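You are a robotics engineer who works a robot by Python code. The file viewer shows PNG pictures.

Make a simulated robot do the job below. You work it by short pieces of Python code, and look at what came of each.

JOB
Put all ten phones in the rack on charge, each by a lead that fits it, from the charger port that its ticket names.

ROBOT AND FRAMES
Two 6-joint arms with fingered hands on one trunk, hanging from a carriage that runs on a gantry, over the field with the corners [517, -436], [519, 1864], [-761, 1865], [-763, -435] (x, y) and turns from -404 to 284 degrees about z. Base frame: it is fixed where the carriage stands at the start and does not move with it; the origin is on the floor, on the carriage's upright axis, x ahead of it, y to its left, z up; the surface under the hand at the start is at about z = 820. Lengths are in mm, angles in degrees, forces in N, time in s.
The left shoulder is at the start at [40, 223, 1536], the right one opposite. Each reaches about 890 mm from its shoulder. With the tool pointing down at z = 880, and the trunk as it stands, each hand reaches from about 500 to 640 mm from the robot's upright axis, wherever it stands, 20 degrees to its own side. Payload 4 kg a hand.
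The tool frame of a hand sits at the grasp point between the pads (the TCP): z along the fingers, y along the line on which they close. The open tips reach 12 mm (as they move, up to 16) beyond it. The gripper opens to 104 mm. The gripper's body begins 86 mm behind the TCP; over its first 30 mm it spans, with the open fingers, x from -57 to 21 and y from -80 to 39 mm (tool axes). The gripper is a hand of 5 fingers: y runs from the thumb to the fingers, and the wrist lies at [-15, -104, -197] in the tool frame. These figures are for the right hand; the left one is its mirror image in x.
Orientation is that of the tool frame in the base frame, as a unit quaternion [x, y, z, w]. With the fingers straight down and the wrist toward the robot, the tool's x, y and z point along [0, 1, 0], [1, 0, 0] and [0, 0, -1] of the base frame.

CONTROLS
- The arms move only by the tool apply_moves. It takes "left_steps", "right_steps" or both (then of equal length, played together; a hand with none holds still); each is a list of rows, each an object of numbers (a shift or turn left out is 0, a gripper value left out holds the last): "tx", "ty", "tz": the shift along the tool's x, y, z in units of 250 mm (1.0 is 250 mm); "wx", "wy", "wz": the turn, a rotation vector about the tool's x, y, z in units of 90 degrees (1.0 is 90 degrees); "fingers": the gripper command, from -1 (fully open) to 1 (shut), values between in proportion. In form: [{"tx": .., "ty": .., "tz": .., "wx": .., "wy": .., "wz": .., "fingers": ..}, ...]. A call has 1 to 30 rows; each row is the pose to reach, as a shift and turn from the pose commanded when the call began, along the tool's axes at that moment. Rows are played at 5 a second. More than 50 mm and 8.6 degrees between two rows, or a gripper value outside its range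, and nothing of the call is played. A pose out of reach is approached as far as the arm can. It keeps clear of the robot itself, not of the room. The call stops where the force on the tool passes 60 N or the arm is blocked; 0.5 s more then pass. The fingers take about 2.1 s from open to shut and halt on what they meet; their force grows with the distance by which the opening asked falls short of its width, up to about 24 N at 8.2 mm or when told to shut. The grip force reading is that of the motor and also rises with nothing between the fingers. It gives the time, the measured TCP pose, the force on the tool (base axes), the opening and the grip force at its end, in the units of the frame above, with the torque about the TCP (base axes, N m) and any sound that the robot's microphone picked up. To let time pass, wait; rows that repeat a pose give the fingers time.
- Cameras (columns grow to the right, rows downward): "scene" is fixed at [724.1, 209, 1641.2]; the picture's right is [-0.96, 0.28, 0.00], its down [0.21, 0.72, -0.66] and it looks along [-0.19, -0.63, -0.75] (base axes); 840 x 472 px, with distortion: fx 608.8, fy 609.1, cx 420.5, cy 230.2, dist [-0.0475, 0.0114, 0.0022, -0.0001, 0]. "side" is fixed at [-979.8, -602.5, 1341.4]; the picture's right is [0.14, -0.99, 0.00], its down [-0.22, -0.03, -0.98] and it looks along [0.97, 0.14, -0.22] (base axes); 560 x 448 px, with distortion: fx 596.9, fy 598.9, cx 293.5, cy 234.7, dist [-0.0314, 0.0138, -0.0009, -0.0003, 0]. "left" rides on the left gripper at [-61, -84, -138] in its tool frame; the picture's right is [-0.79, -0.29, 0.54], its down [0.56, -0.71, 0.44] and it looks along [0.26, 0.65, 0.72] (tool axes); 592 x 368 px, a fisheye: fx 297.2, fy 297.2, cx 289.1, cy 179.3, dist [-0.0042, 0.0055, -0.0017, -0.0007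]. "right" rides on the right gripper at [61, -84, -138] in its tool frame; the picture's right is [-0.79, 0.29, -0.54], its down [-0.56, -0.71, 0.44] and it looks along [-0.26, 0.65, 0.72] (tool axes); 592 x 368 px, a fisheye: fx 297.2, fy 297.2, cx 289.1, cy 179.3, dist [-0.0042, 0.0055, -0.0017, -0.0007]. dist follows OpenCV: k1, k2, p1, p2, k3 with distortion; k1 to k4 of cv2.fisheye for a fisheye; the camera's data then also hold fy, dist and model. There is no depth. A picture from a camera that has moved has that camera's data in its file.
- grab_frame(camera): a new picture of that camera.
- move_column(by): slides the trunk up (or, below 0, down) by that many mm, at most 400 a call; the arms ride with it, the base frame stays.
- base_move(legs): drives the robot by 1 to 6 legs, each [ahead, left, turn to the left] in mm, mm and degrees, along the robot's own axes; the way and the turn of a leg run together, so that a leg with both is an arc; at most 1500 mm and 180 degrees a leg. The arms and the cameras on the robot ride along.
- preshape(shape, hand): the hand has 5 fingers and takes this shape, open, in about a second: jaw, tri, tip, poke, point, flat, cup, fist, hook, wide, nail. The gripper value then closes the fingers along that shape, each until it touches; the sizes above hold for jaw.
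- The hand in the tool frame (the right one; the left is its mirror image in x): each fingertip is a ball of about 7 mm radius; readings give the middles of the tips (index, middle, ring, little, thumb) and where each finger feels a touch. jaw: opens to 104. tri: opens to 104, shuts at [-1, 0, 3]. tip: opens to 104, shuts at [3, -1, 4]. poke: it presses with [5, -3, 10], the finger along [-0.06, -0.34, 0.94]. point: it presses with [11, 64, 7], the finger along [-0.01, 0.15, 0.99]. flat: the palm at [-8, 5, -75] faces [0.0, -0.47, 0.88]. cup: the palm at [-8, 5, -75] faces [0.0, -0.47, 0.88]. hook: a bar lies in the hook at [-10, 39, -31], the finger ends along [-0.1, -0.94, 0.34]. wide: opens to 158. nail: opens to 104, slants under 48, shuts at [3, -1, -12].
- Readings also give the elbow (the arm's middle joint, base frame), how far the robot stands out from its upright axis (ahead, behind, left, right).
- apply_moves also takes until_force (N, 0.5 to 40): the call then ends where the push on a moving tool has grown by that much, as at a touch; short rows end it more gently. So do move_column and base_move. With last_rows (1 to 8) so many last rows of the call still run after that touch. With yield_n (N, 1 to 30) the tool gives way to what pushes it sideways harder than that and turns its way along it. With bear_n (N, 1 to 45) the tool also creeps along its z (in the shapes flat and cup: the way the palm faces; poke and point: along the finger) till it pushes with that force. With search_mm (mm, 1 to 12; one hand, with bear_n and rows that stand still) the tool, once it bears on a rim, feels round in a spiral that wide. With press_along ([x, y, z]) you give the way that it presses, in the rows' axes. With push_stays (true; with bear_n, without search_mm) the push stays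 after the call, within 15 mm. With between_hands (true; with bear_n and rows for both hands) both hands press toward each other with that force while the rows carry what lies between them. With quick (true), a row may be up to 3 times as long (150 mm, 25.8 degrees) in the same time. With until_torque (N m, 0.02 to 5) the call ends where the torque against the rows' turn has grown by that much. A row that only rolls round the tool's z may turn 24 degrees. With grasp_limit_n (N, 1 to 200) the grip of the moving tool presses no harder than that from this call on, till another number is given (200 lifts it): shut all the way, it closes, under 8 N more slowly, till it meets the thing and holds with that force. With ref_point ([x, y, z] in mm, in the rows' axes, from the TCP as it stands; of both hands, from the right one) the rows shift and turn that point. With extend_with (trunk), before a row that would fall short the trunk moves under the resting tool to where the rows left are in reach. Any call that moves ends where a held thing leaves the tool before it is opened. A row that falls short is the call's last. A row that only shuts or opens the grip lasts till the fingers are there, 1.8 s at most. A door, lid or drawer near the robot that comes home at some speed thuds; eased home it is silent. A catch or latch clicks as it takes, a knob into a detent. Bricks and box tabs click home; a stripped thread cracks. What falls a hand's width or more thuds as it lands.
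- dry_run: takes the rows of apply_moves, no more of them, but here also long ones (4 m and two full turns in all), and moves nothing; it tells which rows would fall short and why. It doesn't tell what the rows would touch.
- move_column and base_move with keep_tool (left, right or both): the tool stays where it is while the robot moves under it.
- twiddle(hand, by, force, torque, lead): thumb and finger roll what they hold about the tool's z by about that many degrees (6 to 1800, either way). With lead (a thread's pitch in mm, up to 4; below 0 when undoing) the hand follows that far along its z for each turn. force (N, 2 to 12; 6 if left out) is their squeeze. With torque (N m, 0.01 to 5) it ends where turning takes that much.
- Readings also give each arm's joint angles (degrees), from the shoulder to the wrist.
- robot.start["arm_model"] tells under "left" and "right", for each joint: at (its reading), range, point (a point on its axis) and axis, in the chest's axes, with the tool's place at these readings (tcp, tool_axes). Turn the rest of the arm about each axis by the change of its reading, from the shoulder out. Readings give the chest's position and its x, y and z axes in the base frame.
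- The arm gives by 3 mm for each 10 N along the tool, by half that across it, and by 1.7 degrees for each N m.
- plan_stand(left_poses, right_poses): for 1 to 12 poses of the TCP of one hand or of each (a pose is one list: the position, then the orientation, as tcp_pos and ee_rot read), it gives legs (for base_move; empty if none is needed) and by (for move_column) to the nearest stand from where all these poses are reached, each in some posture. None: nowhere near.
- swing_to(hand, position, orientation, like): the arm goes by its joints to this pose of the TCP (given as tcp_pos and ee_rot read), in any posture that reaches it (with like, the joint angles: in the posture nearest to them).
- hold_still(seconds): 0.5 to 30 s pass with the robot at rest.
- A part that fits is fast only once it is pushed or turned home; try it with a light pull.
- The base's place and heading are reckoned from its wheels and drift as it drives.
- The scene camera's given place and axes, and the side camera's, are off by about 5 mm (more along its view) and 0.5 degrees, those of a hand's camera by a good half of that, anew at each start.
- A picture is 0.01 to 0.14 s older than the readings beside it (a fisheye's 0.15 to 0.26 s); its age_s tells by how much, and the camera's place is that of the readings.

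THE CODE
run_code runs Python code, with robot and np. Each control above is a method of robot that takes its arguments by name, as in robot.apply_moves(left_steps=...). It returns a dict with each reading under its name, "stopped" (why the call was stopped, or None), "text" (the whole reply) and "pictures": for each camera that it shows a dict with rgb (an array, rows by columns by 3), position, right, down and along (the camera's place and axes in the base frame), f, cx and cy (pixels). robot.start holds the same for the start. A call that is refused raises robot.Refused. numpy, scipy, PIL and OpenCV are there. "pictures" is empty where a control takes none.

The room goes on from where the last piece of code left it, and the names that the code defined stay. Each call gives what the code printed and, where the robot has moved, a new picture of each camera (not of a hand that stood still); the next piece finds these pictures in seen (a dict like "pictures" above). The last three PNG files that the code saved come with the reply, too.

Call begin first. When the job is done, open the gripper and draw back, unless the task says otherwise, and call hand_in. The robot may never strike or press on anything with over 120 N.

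Request:
begin()

```text
The code runs in /workdir/runs/start0.
time_s: 0.0
left_tcp_pos: [622.5, -13.1, 980.0]
left_ee_rot: [0.707, 0.707, 0.0, 0.0]
left_contact_force: [-0.1, -0.7, 0.4]
left_moment: [-0.02, 0.0, 0.03]
left_grip_width: 103.7
left_grip_force: 0.1
left_shape: jaw
left_fingertips: [[-10.9, 58.0, 3.2], [10.1, 58.9, 3.4], [30.6, 58.9, 0.0], [54.6, 54.8, -17.8], [-0.2, -58.0, 2.1]]
left_joint angles: [31.7, -16.1, 0.0, 47.0, 156.5, 44.0, -164.1]
left_elbow: [240.7, 128.6, 1274.2]
right_tcp_pos: [444.8, -462.1, 1080.0]
right_ee_rot: [0.707, 0.707, 0.0, 0.0]
right_contact_force: [0.0, 0.1, 0.0]
right_moment: [-0.01, -0.01, -0.02]
right_grip_width: 103.5
right_grip_force: 0.1
right_shape: jaw
right_fingertips: [[10.6, 57.9, 2.8], [-10.0, 59.0, 4.1], [-30.1, 59.2, 0.1], [-55.0, 54.8, -18.0], [-0.1, -58.5, 2.1]]
right_joint angles: [-11.1, 43.1, 0.0, 107.0, 33.8, -55.3, 14.0]
right_elbow: [21.1, -454.9, 1285.3]
trunk travel left (down, up): [-709.0, 91.0]
robot x, y, heading: [-1.6, -0.6, 0.2]
stands out: [698.0, 94.0, 292.0, 533.0]
chest position: [-0.2, 0.5, 1537.3]
chest axes: [[1.0, 0.0, 0.0], [0.0, 1.0, 0.0], [0.0, 0.0, 1.0]]
at 0 s; pictures: scene, right, left, side
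```

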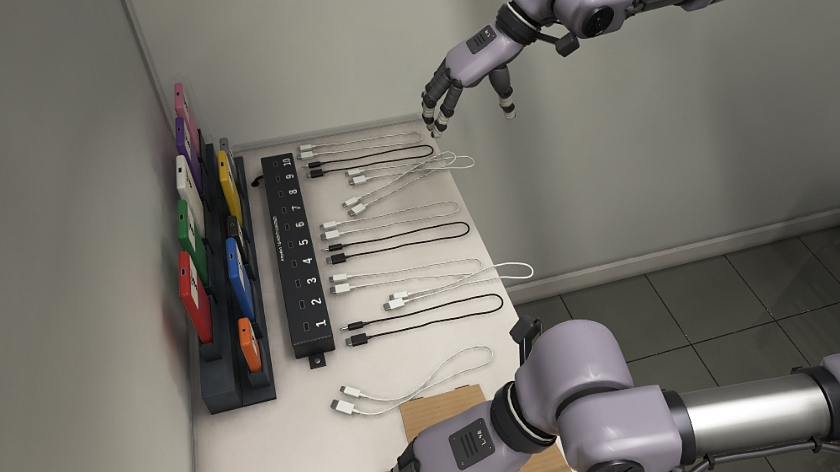

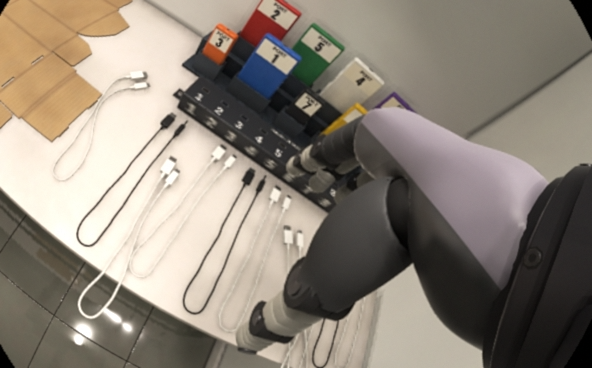

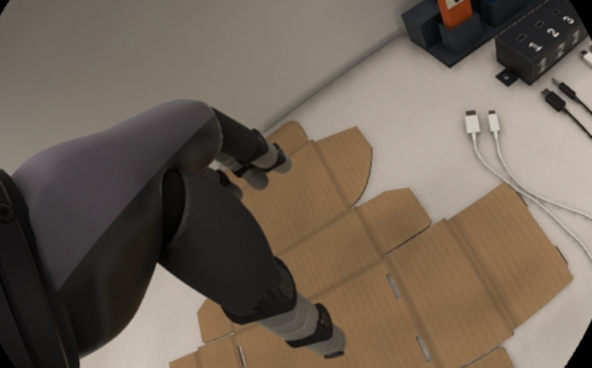

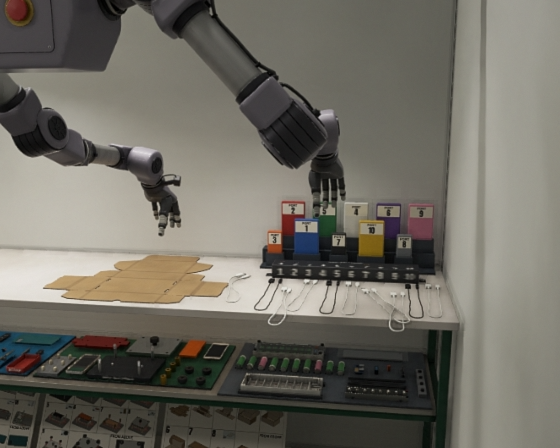

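```python
import cv2, json, os
from PIL import Image
print(os.getcwd(), os.listdir('.'))
st=robot.start
print(st.keys())
for k,p in st['pictures'].items():
    print(k,{a:(b if a!='rgb' else b.shape) for a,b in p.items()})
print(json.dumps(st['arm_model'],default=str))
def save(img,name,box=None,s=1):
    if box is not None:
        img=img[box[1]:box[3],box[0]:box[2]]
    if s!=1:
        img=cv2.resize(img,None,fx=s,fy=s,interpolation=cv2.INTER_CUBIC)
    Image.fromarray(img).save(name)
P=st['pictures']
save(P['scene']['rgb'],'a.png',(160,60,560,440),3.5)
save(P['side']['rgb'],'b.png',(210,180,470,340),5)
save(P['right']['rgb'],'c.png',(30,0,430,368),3.5)
```

```text
/workdir/runs/start0 ['now.json', '.link', '.new', '.mark', '.shown', 'printed.txt', 'pics']
dict_keys(['stopped', 'text', 'time_s', 'left_tcp_pos', 'left_ee_rot', 'left_contact_force', 'left_moment', 'left_grip_width', 'left_grip_force', 'left_shape', 'left_fingertips', 'left_joint angles', 'left_elbow', 'right_tcp_pos', 'right_ee_rot', 'right_contact_force', 'right_moment', 'right_grip_width', 'right_grip_force', 'right_shape', 'right_fingertips', 'right_joint angles', 'right_elbow', 'trunk travel left (down, up)', 'robot x, y, heading', 'stands out', 'chest position', 'chest axes', 'pictures', 'arm_model'])
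scene {'position': array([ 724.1,  209. , 1641.2]), 'right': array([-0.9592,  0.2829,  0.    ]), 'down': array([ 0.2121,  0.7192, -0.6617]), 'along': array([-0.1872, -0.6347, -0.7498]), 'f': 608.8, 'cx': 420.5, 'cy': 230.2, 'fy': 609.1, 'dist': array([-0.0475,  0.0114,  0.0022, -0.0001,  0.    ]), 'model': 'radial', 'age_s': 0.104, 'rgb': (472, 840, 3)}
right {'position': array([ 359.9, -400.6, 1217.4]), 'right': array([ 0.2896, -0.7889,  0.5421]), 'down': array([-0.7069, -0.5581, -0.4346]), 'along': array([ 0.6454, -0.2573, -0.7192]), 'f': 297.2, 'cx': 289.1, 'cy': 179.3, 'fy': 297.2, 'dist': array([-0.0042,  0.0055, -0.0017, -0.0007]), 'model': 'fisheye', 'age_s': 0.227, 'rgb': (368, 592, 3)}
left {'position': array([ 537.2,  -74.2, 1119.4]), 'right': array([-0.2875, -0.7896, -0.5421]), 'down': array([-0.7068,  0.5568, -0.4362]), 'along': array([ 0.6463,  0.2578, -0.7182]), 'f': 297.2, 'cx': 289.1, 'cy': 179.3, 'fy': 297.2, 'dist': array([-0.0042,  0.0055, -0.0017, -0.0007]), 'model': 'fisheye', 'age_s': 0.212, 'rgb': (368, 592, 3)}
side {'position': array([-979.8, -602.5, 1341.4]), 'right': array([ 0.1392, -0.9903,  0.    ]), 'down': array([-0.2164, -0.0304, -0.9758]), 'along': array([ 0.9663,  0.1358, -0.2185]), 'f': 596.9, 'cx': 293.5, 'cy': 234.7, 'fy': 598.9, 'dist': array([-0.0314,  0.0138, -0.0009, -0.0003,  0.    ]), 'model': 'radial', 'age_s': 0.121, 'rgb': (448, 560, 3)}
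{"left": {"at": [31.72, -16.15, 0.0, 47.03, 156.49, 44.02, -164.12], "range": [[-66.0, 170.0], [-23.0, 147.0], [0.0, 0.0], [2.0, 144.0], [-164.0, 164.0], [-115.0, 115.0], [-172.0, 172.0]], "point": [[40.0, 152.4, 0.0], [40.0, 223.0, 0.0], [92.1, 194.3, -84.3], [239.5, 127.3, -265.2], [328.7, 102.4, -311.2], [518.1, 2.4, -357.7], [551.2, 2.4, -401.6]], "axis": [[0.0, -1.0, 0.0], [0.8506, 0.0, 0.5258], [0.0, 0.0, 0.0], [-0.1462, -0.9605, 0.2366], [-0.9666, 0.1896, 0.1723], [0.218, 0.962, 0.1645], [-0.6016, -0.0002, 0.7988]], "slides": [false, false, false, false, false, false, false], "tcp": [622.5, -12.6, -555.0], "tool_axes": [[-0.0005, 1.0, -0.0001], [1.0, 0.0005, -0.0002], [-0.0002, -0.0001, -1.0]]}, "right": {"at": [-11.14, 43.13, 0.0, 107.01, 33.76, -55.28, 14.04], "range": [[-66.0, 170.0], [-23.0, 147.0], [0.0, 0.0], [2.0, 144.0], [-164.0, 164.0], [-115.0, 115.0], [-172.0, 172.0]], "point": [[40.0, -152.3, 0.0], [40.0, -223.0, 0.0], [25.4, -293.6, -73.9], [21.2, -458.3, -252.2], [122.6, -458.3, -272.2], [340.5, -477.0, -257.9], [373.6, -477.0, -301.9]], "axis": [[0.0, -1.0, 0.0], [-0.9812, 0.0, 0.1932], [0.0, 0.0, 0.0], [0.1321, -0.7297, 0.6708], [0.9795, 0.2, 0.0247], [0.1944, -0.97, 0.1457], [0.6015, 0.0005, -0.7989]], "slides": [false, false, false, false, false, false, false], "tcp": [444.8, -461.9, -455.2], "tool_axes": [[-0.0006, 1.0, 0.0002], [1.0, 0.0006, -0.0004], [-0.0004, 0.0002, -1.0]]}}
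at 0 s; pictures: a.png, b.png, c.png
```

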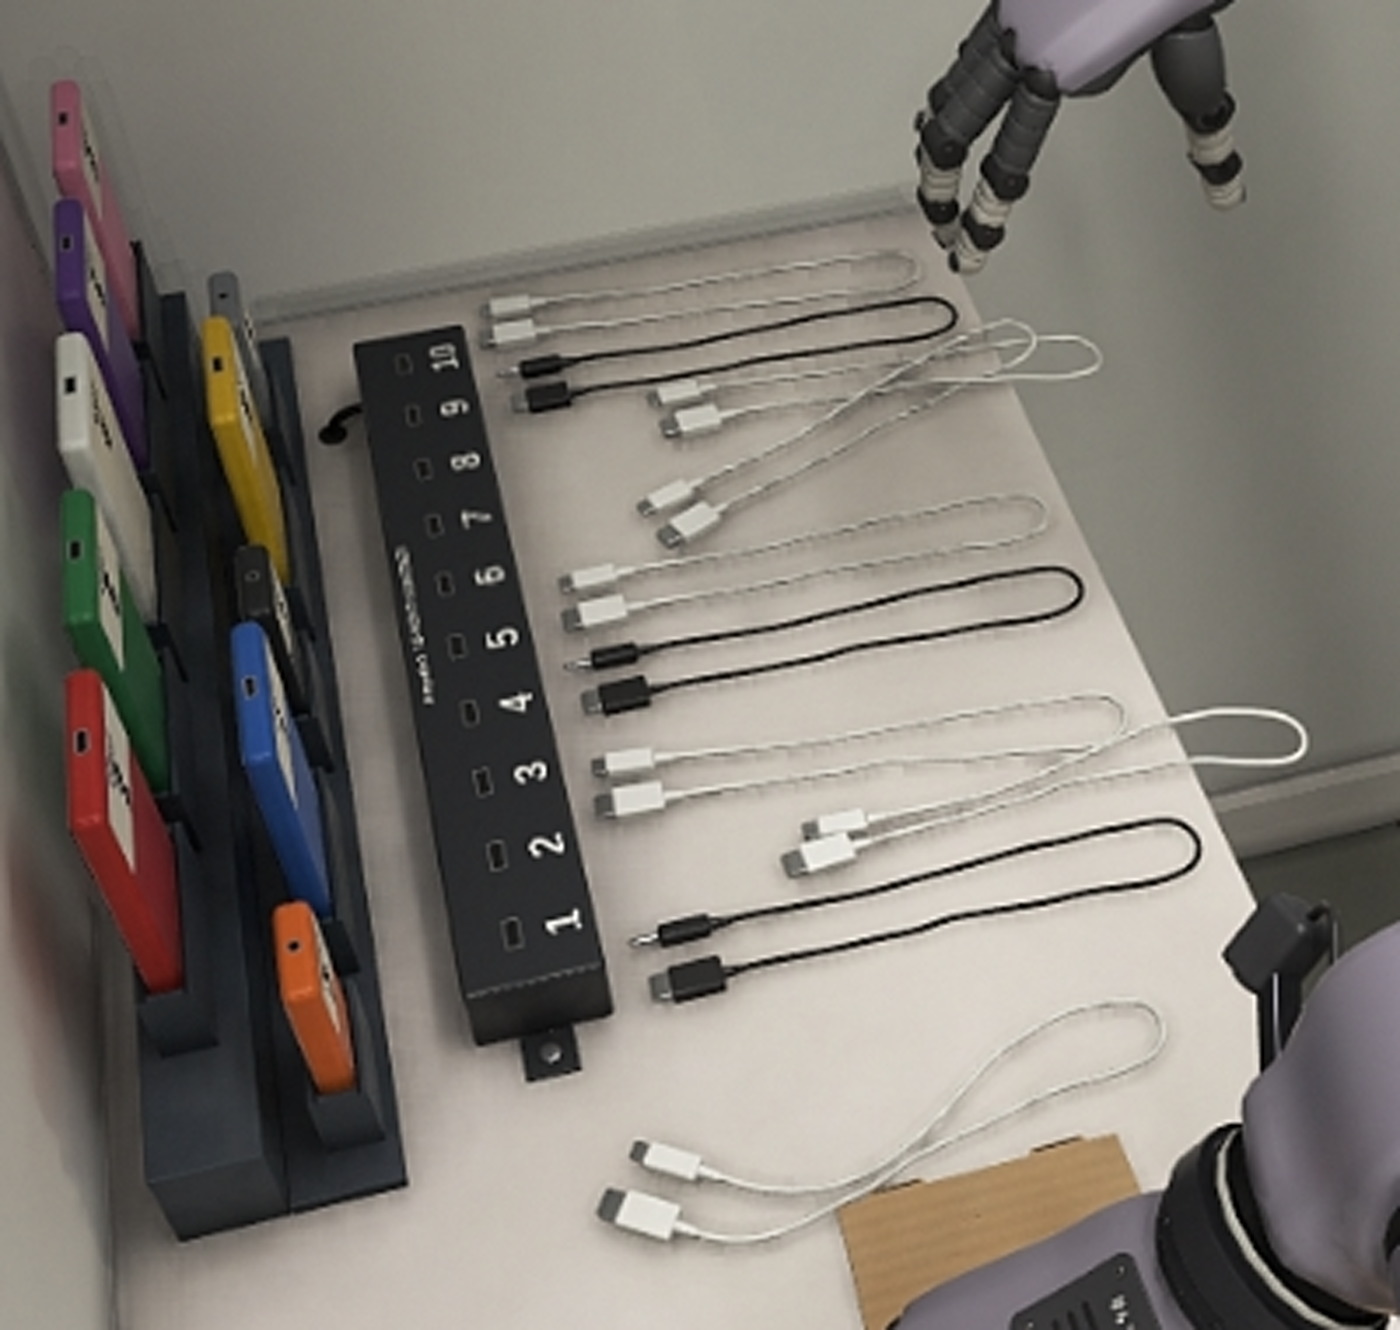

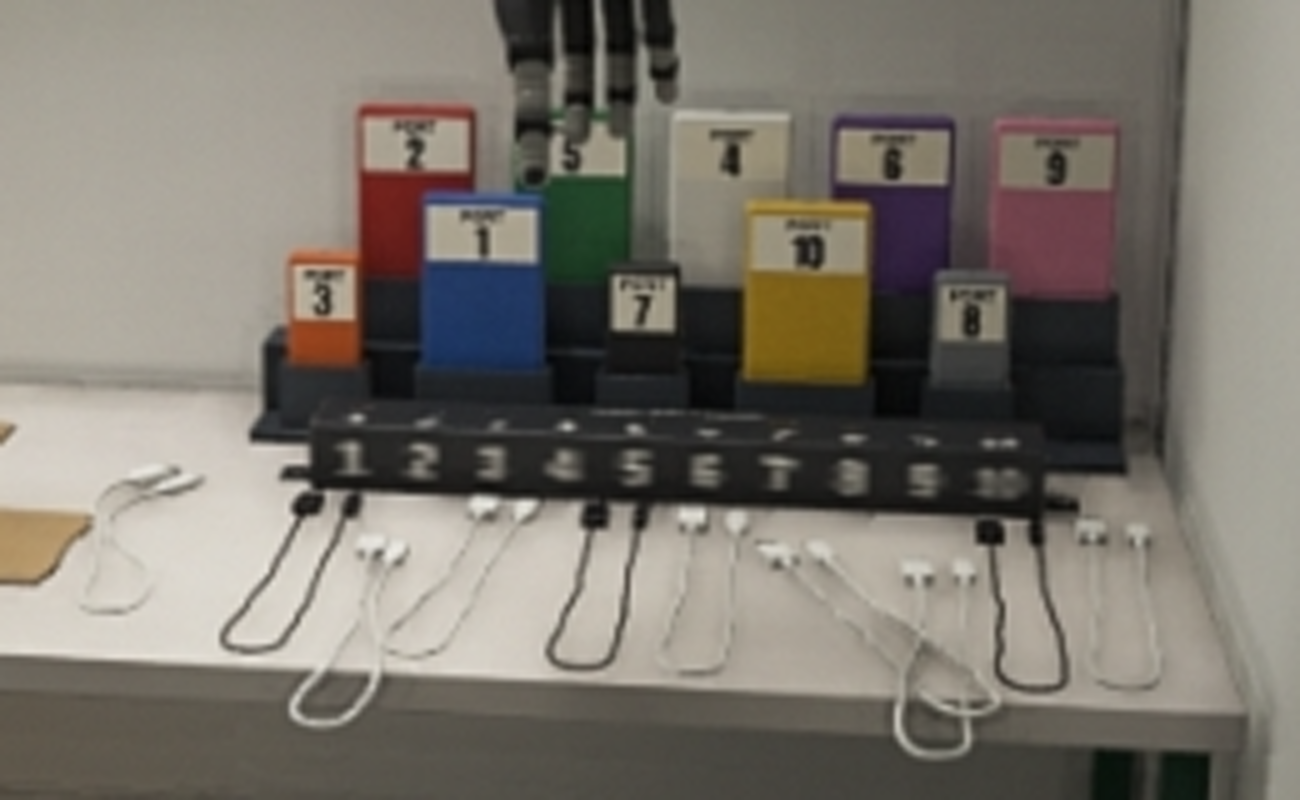

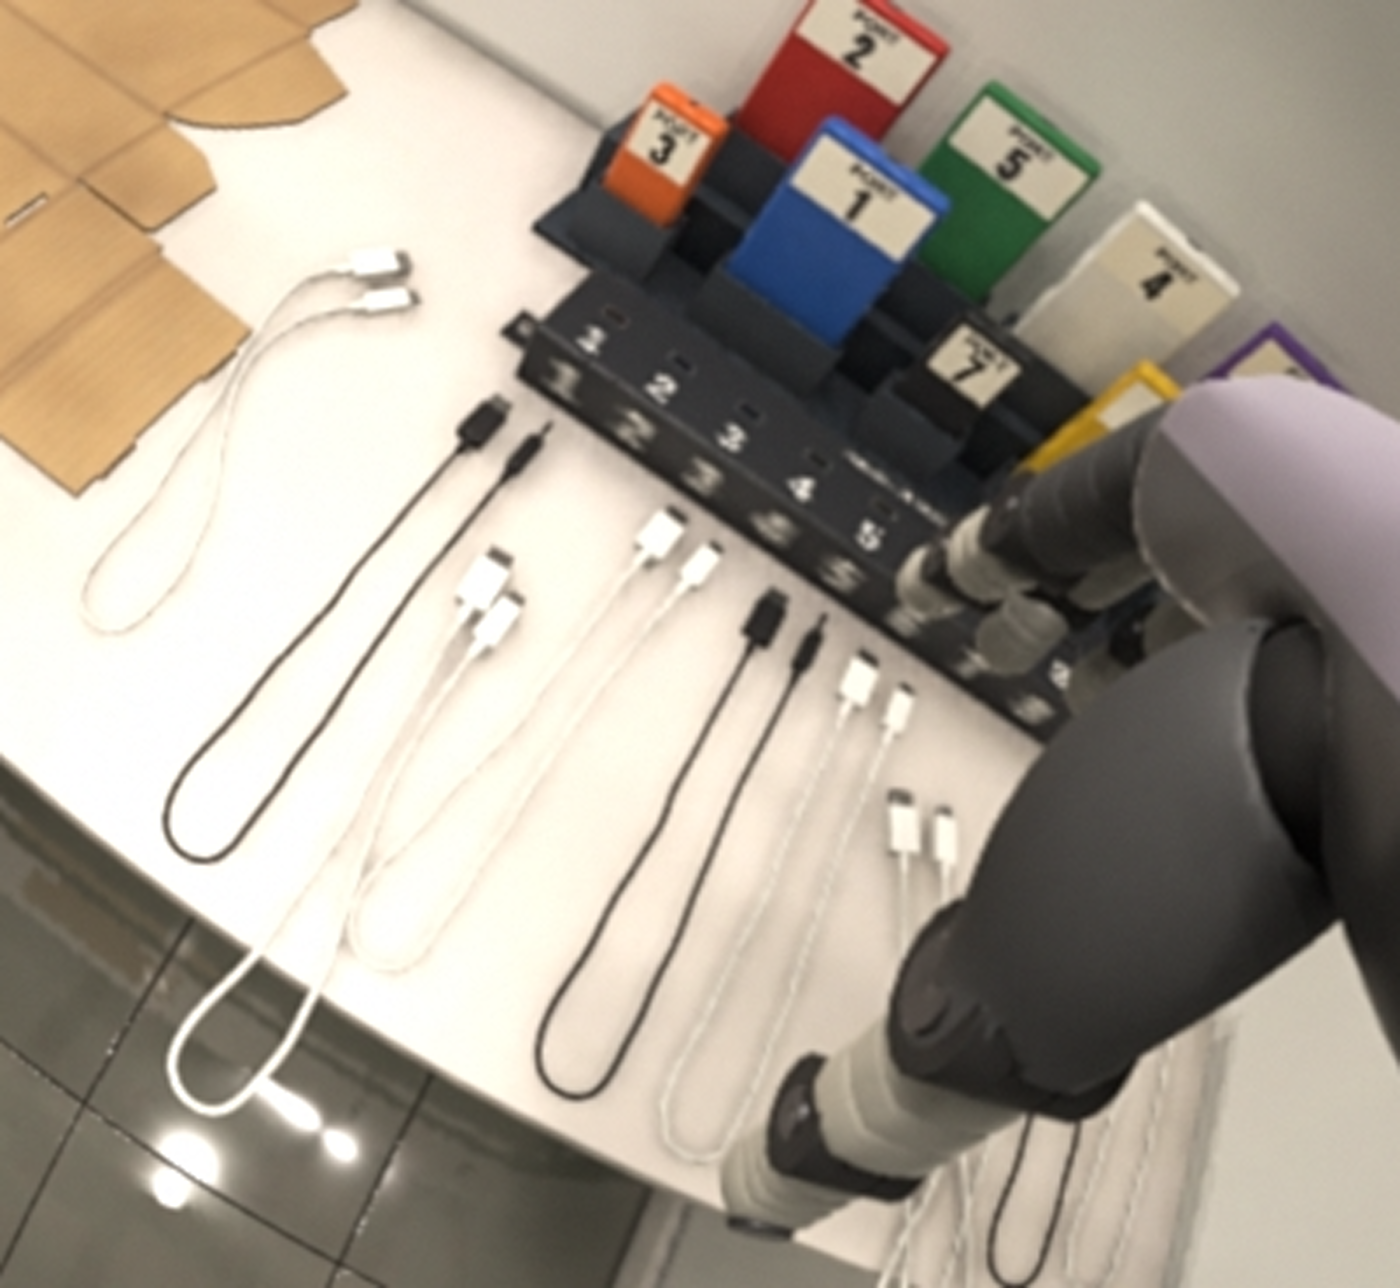

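```python
import time
lib = r'''
import numpy as np, cv2, time
from PIL import Image
from scipy.spatial.transform import Rotation as Rot
np.set_printoptions(precision=2,suppress=True,linewidth=160)
def save(img,name,box=None,s=1):
    if box is not None:
        box=[int(round(b)) for b in box]
        img=img[max(box[1],0):box[3],max(box[0],0):box[2]]
    if s!=1:
        img=cv2.resize(img,None,fx=s,fy=s,interpolation=cv2.INTER_CUBIC)
    Image.fromarray(img).save(name)
def camR(c):
    R=np.array([c['right'],c['down'],c['along']],float).T
    u,s,vt=np.linalg.svd(R); return u@vt
def camK(c): return np.array([[c['f'],0,c['cx']],[0,c['fy'],c['cy']],[0,0,1.]])
def projc(c,Xc):
    Xc=np.atleast_2d(Xc)
    if c['model']=='fisheye':
        r=np.hypot(Xc[:,0],Xc[:,1]); th=np.arctan2(r,Xc[:,2]); k=c['dist']
        td=th*(1+k[0]*th**2+k[1]*th**4+k[2]*th**6+k[3]*th**8)
        s=td/np.maximum(r,1e-9); x=Xc[:,0]*s; y=Xc[:,1]*s
    else:
        x=Xc[:,0]/Xc[:,2]; y=Xc[:,1]/Xc[:,2]; k=c['dist']; r2=x*x+y*y
        f=1+k[0]*r2+k[1]*r2**2+k[4]*r2**3
        x,y=x*f+2*k[2]*x*y+k[3]*(r2+2*x*x), y*f+k[2]*(r2+2*y*y)+2*k[3]*x*y
    return np.stack([c['f']*x+c['cx'],c['fy']*y+c['cy']],1)
def proj(c,X):
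    X=np.asarray(X,float); o=projc(c,(np.atleast_2d(X)-c['position'])@camR(c))
    return o[0] if X.ndim==1 else o
def rayc(c,uv):
    p=np.array(uv,float).reshape(-1,1,2)
    if c['model']=='fisheye': q=cv2.fisheye.undistortPoints(p,camK(c),np.array(c['dist'],float))
    else: q=cv2.undistortPoints(p,camK(c),np.array(c['dist'],float))
    d=np.concatenate([q.reshape(-1,2),np.ones((len(q),1))],1); d/=np.linalg.norm(d,axis=1)[:,None]
    return d[0] if np.ndim(uv)==1 else d
def ray(c,uv): return rayc(c,uv)@camR(c).T
def onz(c,uv,z):
    d=ray(c,uv); t=(z-c['position'][2])/d[...,2]; return c['position']+d*np.asarray(t)[...,None]
def tri(obs):
    A=np.zeros((3,3)); b=np.zeros(3)
    for c,uv in obs:
        d=ray(c,uv); M=np.eye(3)-np.outer(d,d); A+=M; b+=M@c['position']
    X=np.linalg.solve(A,b)
    return X,[float(np.round(np.linalg.norm(proj(c,X)-uv),1)) for c,uv in obs]
def ortho(c,z,xr,yr,s=3):
    # top view, +x up, +y left; s px per mm
    xs=xr[1]-np.arange(int((xr[1]-xr[0])*s))/s; ys=yr[1]-np.arange(int((yr[1]-yr[0])*s))/s
    Y,X=np.meshgrid(ys,xs); P=np.stack([X.ravel(),Y.ravel(),np.full(X.size,z)],1)
    uv=proj(c,P).reshape(X.shape+(2,)).astype(np.float32)
    return cv2.remap(c['rgb'],uv[...,0],uv[...,1],cv2.INTER_CUBIC)
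def grid(img,xr,yr,s,step=20):
    img=img.copy()
    for x in range(int(np.ceil(xr[0]/step))*step,int(xr[1])+1,step):
        v=int(round((xr[1]-x)*s)); cv2.line(img,(0,v),(12,v),(255,0,0),1); cv2.putText(img,str(x),(14,v+4),0,0.4,(255,0,0),1)
        for y in range(int(np.ceil(yr[0]/step))*step,int(yr[1])+1,step):
            u=int(round((yr[1]-y)*s)); cv2.circle(img,(u,v),1,(255,0,0),-1)
    for y in range(int(np.ceil(yr[0]/step))*step,int(yr[1])+1,step):
        u=int(round((yr[1]-y)*s)); cv2.line(img,(u,0),(u,12),(255,0,0),1); cv2.putText(img,str(y),(u-16,24),0,0.4,(255,0,0),1)
    return img
'''
open('lib.py','w').write(lib); exec(lib)
S=P['scene'];D=P['side'];R0=P['right'];L0=P['left']
def a(u,v): return np.array([160+(u+.5)/3.5-.5,60+(v+.5)/3.5-.5])
def b(u,v): return np.array([210+(u+.5)/5-.5,180+(v+.5)/5-.5])
def c(u,v): return np.array([30+(u+.5)/3.5-.5,(v+.5)/3.5-.5])
print('port1',tri([(S,a(512,932)),(R0,c(615,315))]))
print('port5',tri([(S,a(457,645)),(R0,c(882,508))]))
print('orange',tri([(S,a(293,945)),(R0,c(695,102)),(D,b(325,253))]))
print('white',tri([(S,a(70,385)),(R0,c(1195,243)),(D,b(732,113))]))
for n,u,v in [('red',(82,742),(417,105)),('blue',(250,687),(483,195)),('green',(75,549),(573,110)),('black',(252,576),(645,263)),('yellow',(217,364),(810,202)),('purple',(66,243),(894,117)),('grey',(223,295),(972,272)),('pink',(62,119),(1056,121))]:
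    print(n,tri([(S,a(*u)),(D,b(*v))]))
print('blackA',tri([(S,a(700,980)),(R0,c(480,425))]))
xr=(380,900);yr=(-850,-100)
save(grid(ortho(S,823,xr,yr,2),xr,yr,2,50),'a.png')
```

```text
port1 (array([ 748.88, -323.  ,  850.2 ]), [0.3, 0.3])
port5 (array([ 748.1 , -493.52,  850.03]), [0.1, 0.1])
orange (array([ 828.14, -286.41,  937.95]), [2.6, 3.2, 2.3])
white (array([ 881.56, -537.52, 1024.16]), [2.6, 2.1, 2.2])
red (array([ 883.44, -335.34, 1027.56]), [3.9, 1.6])
blue (array([ 828.67, -384.73,  981.46]), [3.3, 1.5])
green (array([ 882.9 , -435.82, 1026.84]), [3.3, 1.4])
black (array([ 828.86, -485.93,  940.93]), [3.3, 1.6])
yellow (array([ 827.63, -586.26,  981.51]), [3.6, 1.9])
purple (array([ 881.88, -636.92, 1026.23]), [3.5, 1.8])
grey (array([ 827.12, -686.08,  941.08]), [3.2, 1.8])
pink (array([ 881.54, -736.66, 1026.06]), [3.3, 1.8])
blackA (array([ 673.25, -301.95,  809.33]), [0.0, 0.0])
at 0 s; pictures: a.png
```

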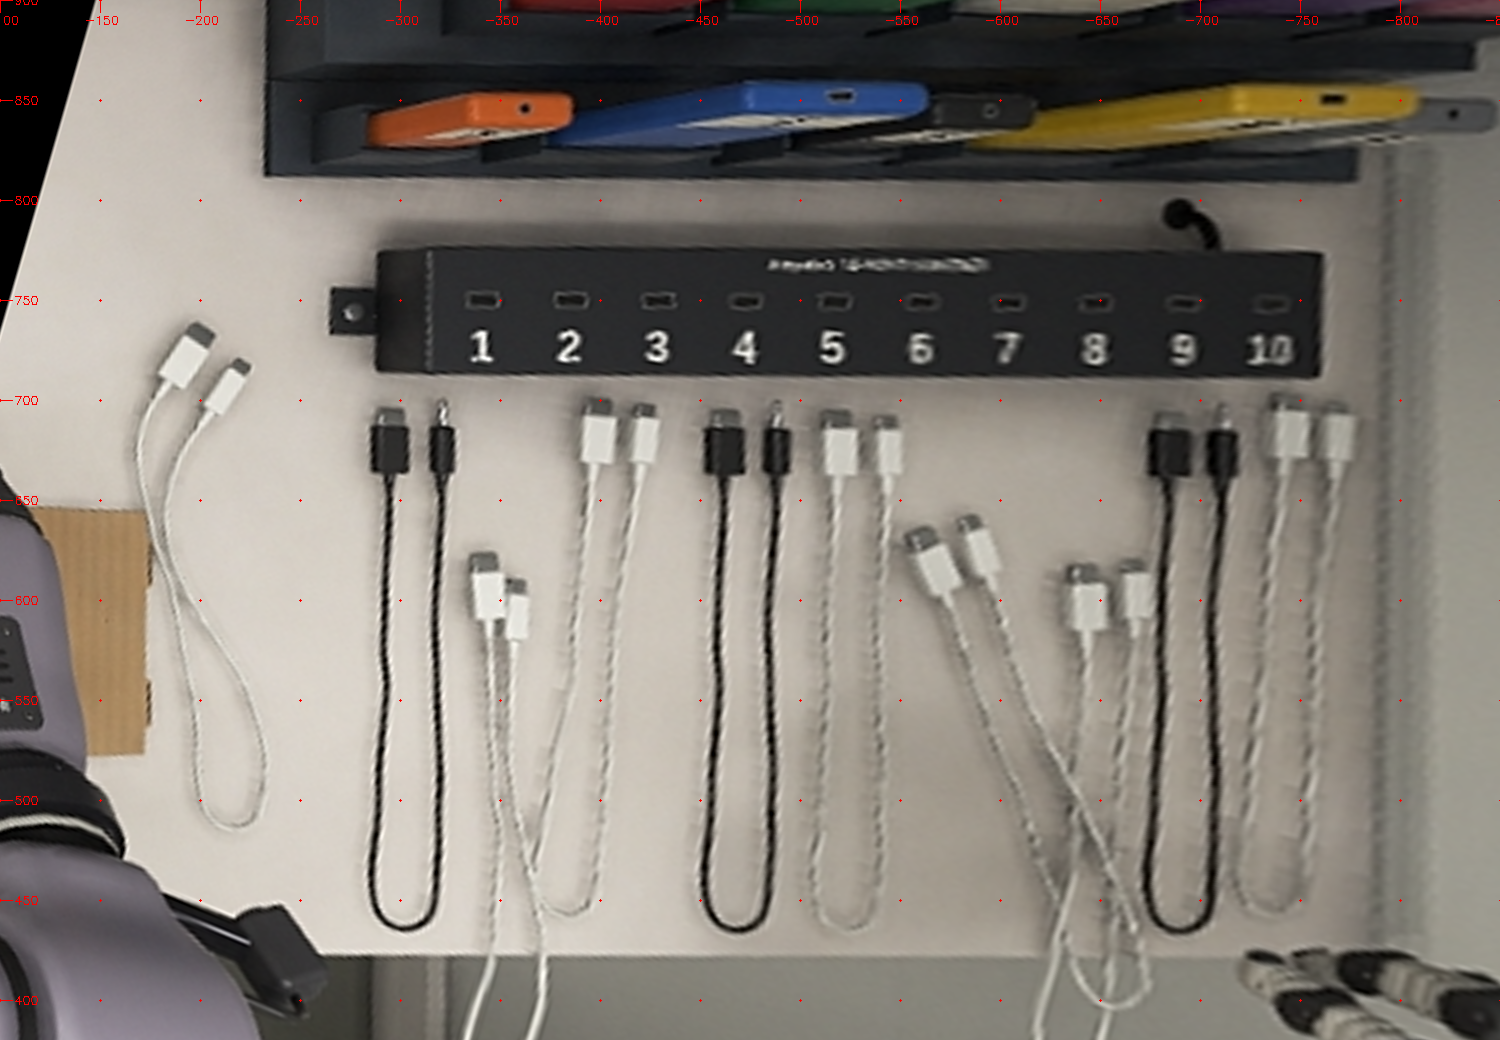

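```python
lib2 = r'''
from scipy.optimize import least_squares
AM=robot.start['arm_model']
ST={'r':robot.start}
def upd(r):
    if 'left_tcp_pos' in r: ST['r']=r
    return r
def pose(h,r=None):
    r=r or ST['r']; return np.array(r[h+'_tcp_pos'],float), Rot.from_quat(r[h+'_ee_rot']).as_matrix()
def rv(v): return Rot.from_rotvec(np.radians(np.array(v,float))).as_matrix()
def Rx(a): return rv([a,0,0])
def Ry(a): return rv([0,a,0])
def Rz(a): return rv([0,0,a])
def logR(R): return np.degrees(Rot.from_matrix(R).as_rotvec())
def quat(R): return Rot.from_matrix(R).as_quat().tolist()
def unit(v): v=np.array(v,float); return v/np.linalg.norm(v)
def frameYZ(y,z):
    z=unit(z); y=np.array(y,float); y=unit(y-z*(y@z)); return np.stack([np.cross(y,z),y,z],1)
JI=[0,1,3,4,5,6]
def fk(h,q):
    m=AM[h]; R=np.eye(3); t=np.zeros(3); pts=[]; axs=[]
    for i in range(7):
        p=np.array(m['point'][i]); a=np.array(m['axis'][i]); pts.append(R@p+t); axs.append(R@a)
        if i==2: continue
        Ri=rv(unit(a)*(q[i]-m['at'][i])); t=R@(p-Ri@p)+t; R=R@Ri
    Rt=np.array(m['tool_axes']).T
    return R@np.array(m['tcp'])+t, R@Rt, np.array(pts), np.array(axs)
def chest(r=None):
    r=r or ST['r']; A=np.array(r['chest axes']); yaw=r['robot x, y, heading'][2]
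    return np.array(r['chest position'],float), yaw
def ik1(h,p,R,ch,q0,iters=60):
    cp,yaw=ch; Rc=Rz(yaw); pc=Rc.T@(np.array(p)-cp); Rt=Rc.T@R
    rg=np.array(AM[h]['range']); q=np.array(q0,float)
    for it in range(iters):
        pp,RR,pts,axs=fk(h,q)
        e=np.concatenate([pc-pp,200*Rot.from_matrix(Rt@RR.T).as_rotvec()])
        if np.linalg.norm(e)<0.2: break
        J=np.array([np.concatenate([np.cross(axs[i],pp-pts[i]),200*axs[i]]) for i in JI]).T
        dq=np.degrees(J.T@np.linalg.solve(J@J.T+100*np.eye(6),e)); m=np.abs(dq).max()
        if m>25: dq*=25/m
        q[JI]+=dq; q=np.clip(q,rg[:,0],rg[:,1])
    return q,np.linalg.norm(e)
def margin(h,q):
    rg=np.array(AM[h]['range']); return np.minimum(q-rg[:,0],rg[:,1]-q)[JI].min()
def ikall(h,p,R,ch,n=14,seed=0):
    rs=np.random.RandomState(seed); rg=np.array(AM[h]['range']); out=[]
    for k in range(n):
        q0=np.array([rs.uniform(-20,70),rs.uniform(-10,50),0,rs.uniform(40,110),rs.uniform(-150,150),rs.uniform(-90,90),rs.uniform(-150,150)])
        q,e=ik1(h,p,R,ch,q0,40)
        if e<1 and not any(np.abs(q-o).max()<3 for o in out): out.append(q)
    return out
def armpts(h,q,ch):
    cp,yaw=ch; return fk(h,q)[2]@Rz(yaw).T+cp
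def brief(r=None,hs=('left','right')):
    r=r or ST['r']
    if r.get('stopped'): print('STOPPED:',r['stopped'])
    for h in hs:
        p,R=pose(h,r); print(h[0],'p',p,'y',R[:,1],'z',R[:,2],'F',r[h+'_contact_force'],'w',r[h+'_grip_width'],'g',r[h+'_grip_force'],'q',np.round(r[h+'_joint angles']).astype(int))
'''
open('lib2.py','w').write(lib2); exec(lib2)
r=upd(robot.preshape(shape='nail',hand='right'))
print(r['text'])
r=upd(robot.preshape(shape='tip',hand='left'))
print(r['left_fingertips'])
print([x for x in dir(robot) if not x.startswith('_')])
```

```text
time_s: 0.9
left_tcp_pos: [622.5, -13.0, 979.9]
left_ee_rot: [0.707, 0.707, 0.0, 0.0]
left_contact_force: [-0.1, -0.2, 0.0]
left_moment: [0.0, 0.0, 0.02]
left_grip_width: 103.7
left_grip_force: 0.0
left_shape: jaw
left_fingertips: [[-10.9, 58.0, 3.2], [10.1, 58.9, 3.4], [30.6, 58.9, 0.0], [54.6, 54.8, -17.8], [-0.2, -58.0, 2.1]]
left_joint angles: [31.7, -16.1, 0.0, 47.0, 156.5, 44.0, -164.1]
left_elbow: [240.7, 128.6, 1274.2]
right_tcp_pos: [444.8, -462.1, 1080.0]
right_ee_rot: [0.707, 0.707, 0.0, 0.0]
right_contact_force: [1.0, -0.6, 0.4]
right_moment: [-0.01, -0.01, -0.02]
right_grip_width: 99.1
right_grip_force: 0.1
right_shape: nail
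right_fingertips: [[11.3, 57.4, 3.4], [-10.1, -4.7, -42.5], [-26.0, -6.2, -50.0], [-41.6, -10.2, -55.9], [-0.1, -58.5, 2.1]]
right_joint angles: [-11.2, 43.1, 0.0, 107.0, 33.7, -55.3, 14.1]
right_elbow: [21.1, -454.9, 1285.3]
trunk travel left (down, up): [-709.0, 91.0]
robot x, y, heading: [-1.6, -0.6, 0.2]
stands out: [698.0, 94.0, 292.0, 533.0]
chest position: [-0.2, 0.5, 1537.3]
chest axes: [[1.0, 0.0, 0.0], [0.0, 1.0, 0.0], [0.0, 0.0, 1.0]]
[[-10.8, 56.1, 2.8], [11.0, -3.9, -42.7], [26.8, -7.8, -50.0], [41.1, -9.9, -55.3], [-0.2, -58.0, 2.1]]
['Refused', 'start']
at 2 s; pictures: scene, left, side
```

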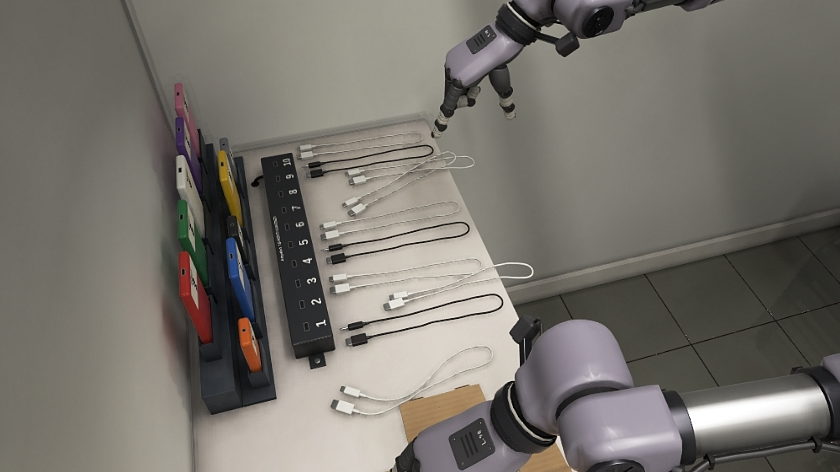

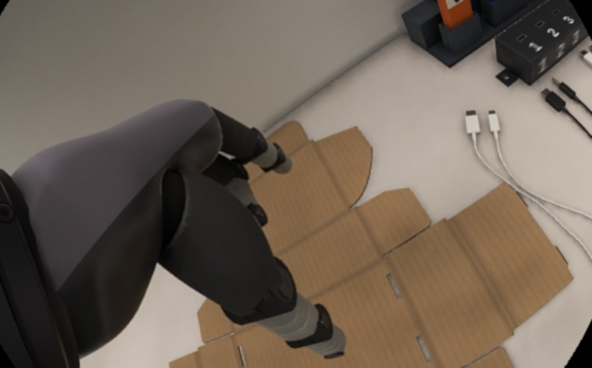

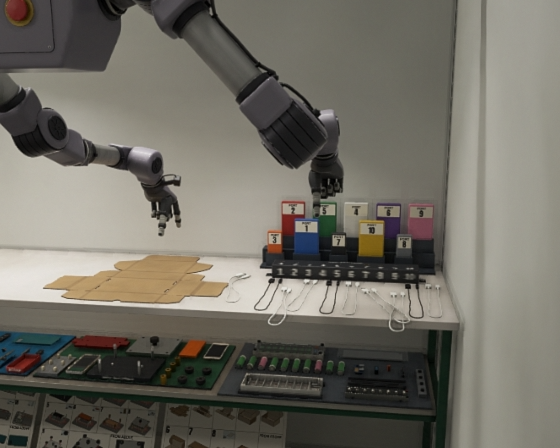

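```python
lib3 = r'''
CMD={h:pose(h) for h in ('left','right')}
def row(p0,R0,p,R,f=None):
    t=R0.T@(np.array(p)-p0)/250; w=logR(R0.T@R)/90
    d=dict(tx=float(t[0]),ty=float(t[1]),tz=float(t[2]),wx=float(w[0]),wy=float(w[1]),wz=float(w[2]))
    if f is not None: d['fingers']=float(f)
    return d
def interp(p0,R0,p1,R1,step=30,astep=6,ref=None,n=None):
    ref=np.zeros(3) if ref is None else np.array(ref,float)
    w=logR(R0.T@R1); a0=p0+R0@ref; a1=np.array(p1)+R1@ref
    if n is None: n=max(1,int(np.ceil(max(np.linalg.norm(np.array(p1)-p0)/step,np.linalg.norm(a1-a0)/step,np.linalg.norm(w)/astep))))
    out=[]
    for k in range(1,n+1):
        s=k/n; R=R0@rv(w*s); out.append((a0+(a1-a0)*s-R@ref,R))
    return out
def play(h,poses,f=None,**kw):
    r=None
    for i in range(0,len(poses),30):
        p0,R0=pose(h); rows=[row(p0,R0,p,R,f) for p,R in poses[i:i+30]]
        r=upd(robot.apply_moves(**{h+'_steps':rows},**kw))
        if r['stopped']: print('STOPPED',r['stopped']); break
    return r
def fingers(h,f,n=1,**kw):
    return upd(robot.apply_moves(**{h+'_steps':[{'fingers':float(f)}]*n},**kw))
def grab(c):
    r=robot.grab_frame(camera=c); upd(r); return r['pictures'][c]
'''
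open('lib3.py','w').write(lib3); exec(lib3)
rec=[]
for f in [-0.5,0,0.2,0.4,0.5,0.6,0.7,0.8,0.9,1.0]:
    r=upd(robot.apply_moves(left_steps=[{'fingers':f}]*2,right_steps=[{'fingers':f}]*2))
    print(f,'R',r['right_grip_width'],r['right_grip_force'],r['right_fingertips'][0],r['right_fingertips'][4],'| L',r['left_grip_width'],r['left_grip_force'],r['left_fingertips'][0],r['left_fingertips'][4])
    rec.append(r)
save(rec[5]['pictures']['right']['rgb'],'a.png',None,2)
save(rec[5]['pictures']['scene']['rgb'],'b.png',(380,0,620,160),5)
print(r['text'])
```

```text
-0.5 R 77.4 0.0 [10.8, 44.8, 4.2] [0.8, -46.1, 2.9] | L 79.1 0.0 [-8.9, 44.8, 3.8] [0.0, -47.7, 3.0]
0 R 52.2 0.1 [9.2, 32.1, -8.9] [-0.2, -32.7, -9.9] | L 50.8 0.1 [-8.9, 32.2, 4.0] [0.3, -34.3, 3.8]
0.2 R 41.4 0.1 [7.8, 26.8, -11.7] [0.4, -28.6, -13.7] | L 41.2 0.1 [-7.7, 26.8, 3.7] [-0.8, -28.9, 2.4]
0.4 R 31.4 0.1 [7.7, 21.7, -11.9] [-0.2, -24.5, -12.9] | L 30.9 0.1 [-7.3, 22.6, 4.2] [-0.4, -23.7, 3.1]
0.5 R 25.7 0.0 [7.2, 19.2, -12.0] [1.6, -21.2, -13.1] | L 26.7 0.0 [-6.4, 19.0, 2.9] [0.1, -19.9, 3.7]
0.6 R 20.9 0.0 [6.8, 17.0, -12.8] [-0.3, -18.8, -13.4] | L 19.8 0.0 [-6.7, 16.8, 5.5] [-0.5, -18.5, 3.2]
0.7 R 14.9 0.1 [6.9, 13.3, -11.6] [0.3, -14.7, -13.1] | L 15.0 0.1 [-6.8, 13.9, 3.9] [-0.8, -15.7, 2.7]
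0.8 R 10.2 0.1 [7.7, 10.9, -12.2] [0.6, -12.9, -12.5] | L 9.8 0.0 [-6.0, 10.1, 4.3] [-1.2, -11.0, 3.1]
0.9 R 5.3 0.1 [6.8, 8.9, -12.0] [1.6, -10.7, -12.9] | L 6.2 0.1 [-6.5, 7.6, 3.9] [0.0, -9.8, 3.5]
1.0 R 0.1 23.8 [5.6, 1.7, -12.6] [-1.6, -2.8, -14.7] | L 0.0 23.6 [-5.2, -11.0, -3.6] [3.9, 5.6, -1.0]
Traceback (most recent call last):
  File "code4", line 35, in <module>
    save(rec[5]['pictures']['right']['rgb'],'a.png',None,2)
         ~~~~~~~~~~~~~~~~~~^^^^^^^^^
KeyError: 'right'
at 14 s; pictures: scene, right, left, side
```

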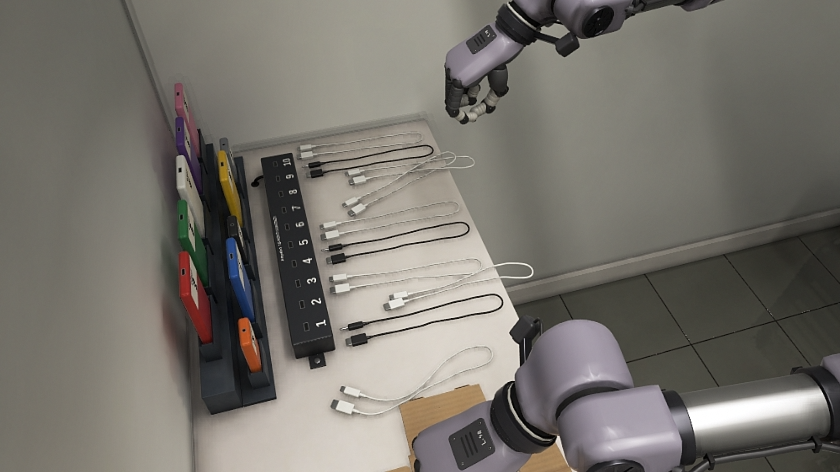

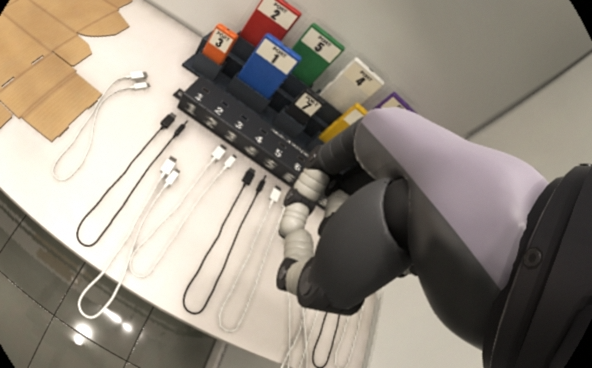

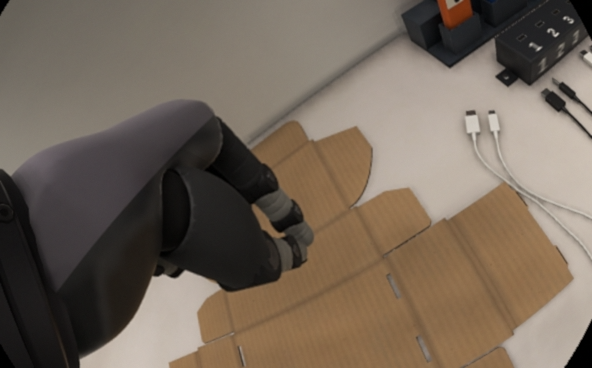

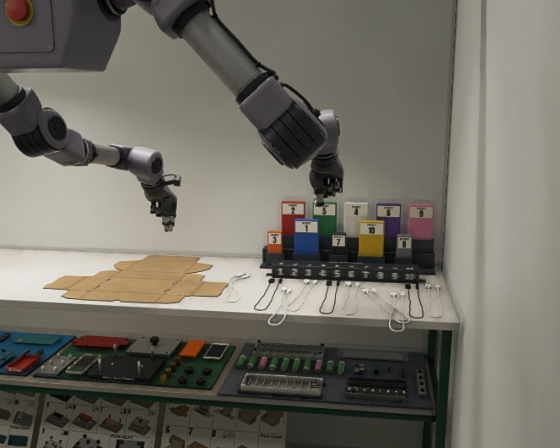

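```python
r=upd(robot.apply_moves(left_steps=[{'fingers':0.4}]*2,right_steps=[{'fingers':0.4}]*2))
print(r['left_fingertips'],r['right_fingertips'])
def Rt(t,ys): # tool tilted forward by t, y along ys*Y
    return frameYZ([0,ys,0],[np.sin(np.radians(t)),0,-np.cos(np.radians(t))])
t0=time.time()
for h,ysp in (('left',1),('right',-1)):
  for ch in [((150,-400,1450),0),((150,-400,1450),-25),((250,-400,1500),-25),((200,-300,1500),-40),((200,-420,1500),25)]:
    ch=(np.array(ch[0],float),ch[1]); print(h,ch)
    for nm,p,R in [('pick',(680,-500,830),Rt(45,ysp)),('port',(747,-500,870),Rt(45,-ysp)),('port10',(747,-706,870),Rt(45,-1)),('back',(882,-540,1040),Rt(45,-ysp)),('pink',(882,-737,1040),Rt(45,-1))]:
        print('   ',nm,[np.round(q[JI]).astype(int).tolist() for q in ikall(h,p,R,ch,8)])
print(time.time()-t0)
```

```text
[[-6.4, 22.1, 4.1], [10.3, -4.0, -46.6], [26.1, -6.8, -55.1], [42.0, -9.0, -61.8], [0.2, -23.0, 3.3]] [[8.1, 22.3, -12.0], [-10.0, -3.2, -46.5], [-26.1, -6.9, -54.7], [-41.7, -10.5, -62.6], [-0.9, -23.5, -13.6]]
left (array([ 150., -400., 1450.]), 0)
    pick []
    port [[29, -19, 21, -111, 20, 17]]
    port10 []
    back []
    pink []
left (array([ 150., -400., 1450.]), -25)
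    pick []
    port [[9, -9, 74, 21, -33, -96], [10, 2, 59, -126, 24, 58]]
    port10 []
    back [[32, -7, 70, 15, -50, -84], [33, 6, 59, -145, 43, 83]]
    pink []
left (array([ 250., -400., 1500.]), -25)
    pick []
    port [[-4, -15, 78, 22, -25, -105], [-3, -5, 61, -111, 16, 36]]
    port10 []
    back [[15, -15, 85, 8, -49, -86], [16, 2, 77, -151, 43, 87]]
    pink []
left (array([ 200., -300., 1500.]), -40)
    pick []
    port [[6, -10, 63, -4, -13, -67], [6, 0, 52, -118, 6, 55]]
    port10 []
    back [[22, -4, 74, 3, -41, -68], [23, 10, 68, -155, 37, 103]]
    pink []
left (array([ 200., -420., 1500.]), 25)
    pick []
    port []
    port10 []
    back []
    pink []
right (array([ 150., -400., 1450.]), 0)
    pick [[12, -22, 56, 96, 54, -30]]
    port [[17, -7, 66, 43, -49, -125], [19, 1, 45, -112, 41, 29]]
    port10 [[16, -4, 44, -75, -42, 158], [14, 2, 67, 130, 49, -51]]
    back [[40, -3, 60, 40, -62, -112], [42, 6, 39, -123, 53, 47]]
    pink [[37, -3, 44, -55, -52, 131], [36, 6, 64, 144, 60, -69]]
right (array([ 150., -400., 1450.]), -25)
    pick []
    port []
    port10 []
    back []
    pink []
right (array([ 250., -400., 1500.]), -25)
    pick []
    port [[21, -16, 24, -117, 41, 4]]
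    port10 [[15, -16, 52, 104, 31, -46]]
    back [[42, -17, 26, -131, 51, 32]]
    pink [[36, -22, 29, -81, -39, 142], [33, -18, 55, 127, 45, -73]]
right (array([ 200., -300., 1500.]), -40)
    pick []
    port []
    port10 []
    back []
    pink []
right (array([ 200., -420., 1500.]), 25)
    pick [[-1, -9, 68, 109, 66, -18]]
    port [[-9, 11, 85, 51, -29, -109], [-7, 14, 62, -83, 25, 24]]
    port10 [[-8, 10, 61, -60, -53, 172], [-10, 19, 81, 140, 62, -27]]
    back [[4, 27, 95, 49, -47, -86], [6, 34, 73, -103, 39, 66]]
    pink [[3, 22, 80, -34, -68, 142]]
17.129358530044556
at 15 s; pictures: scene, right, left, side
```

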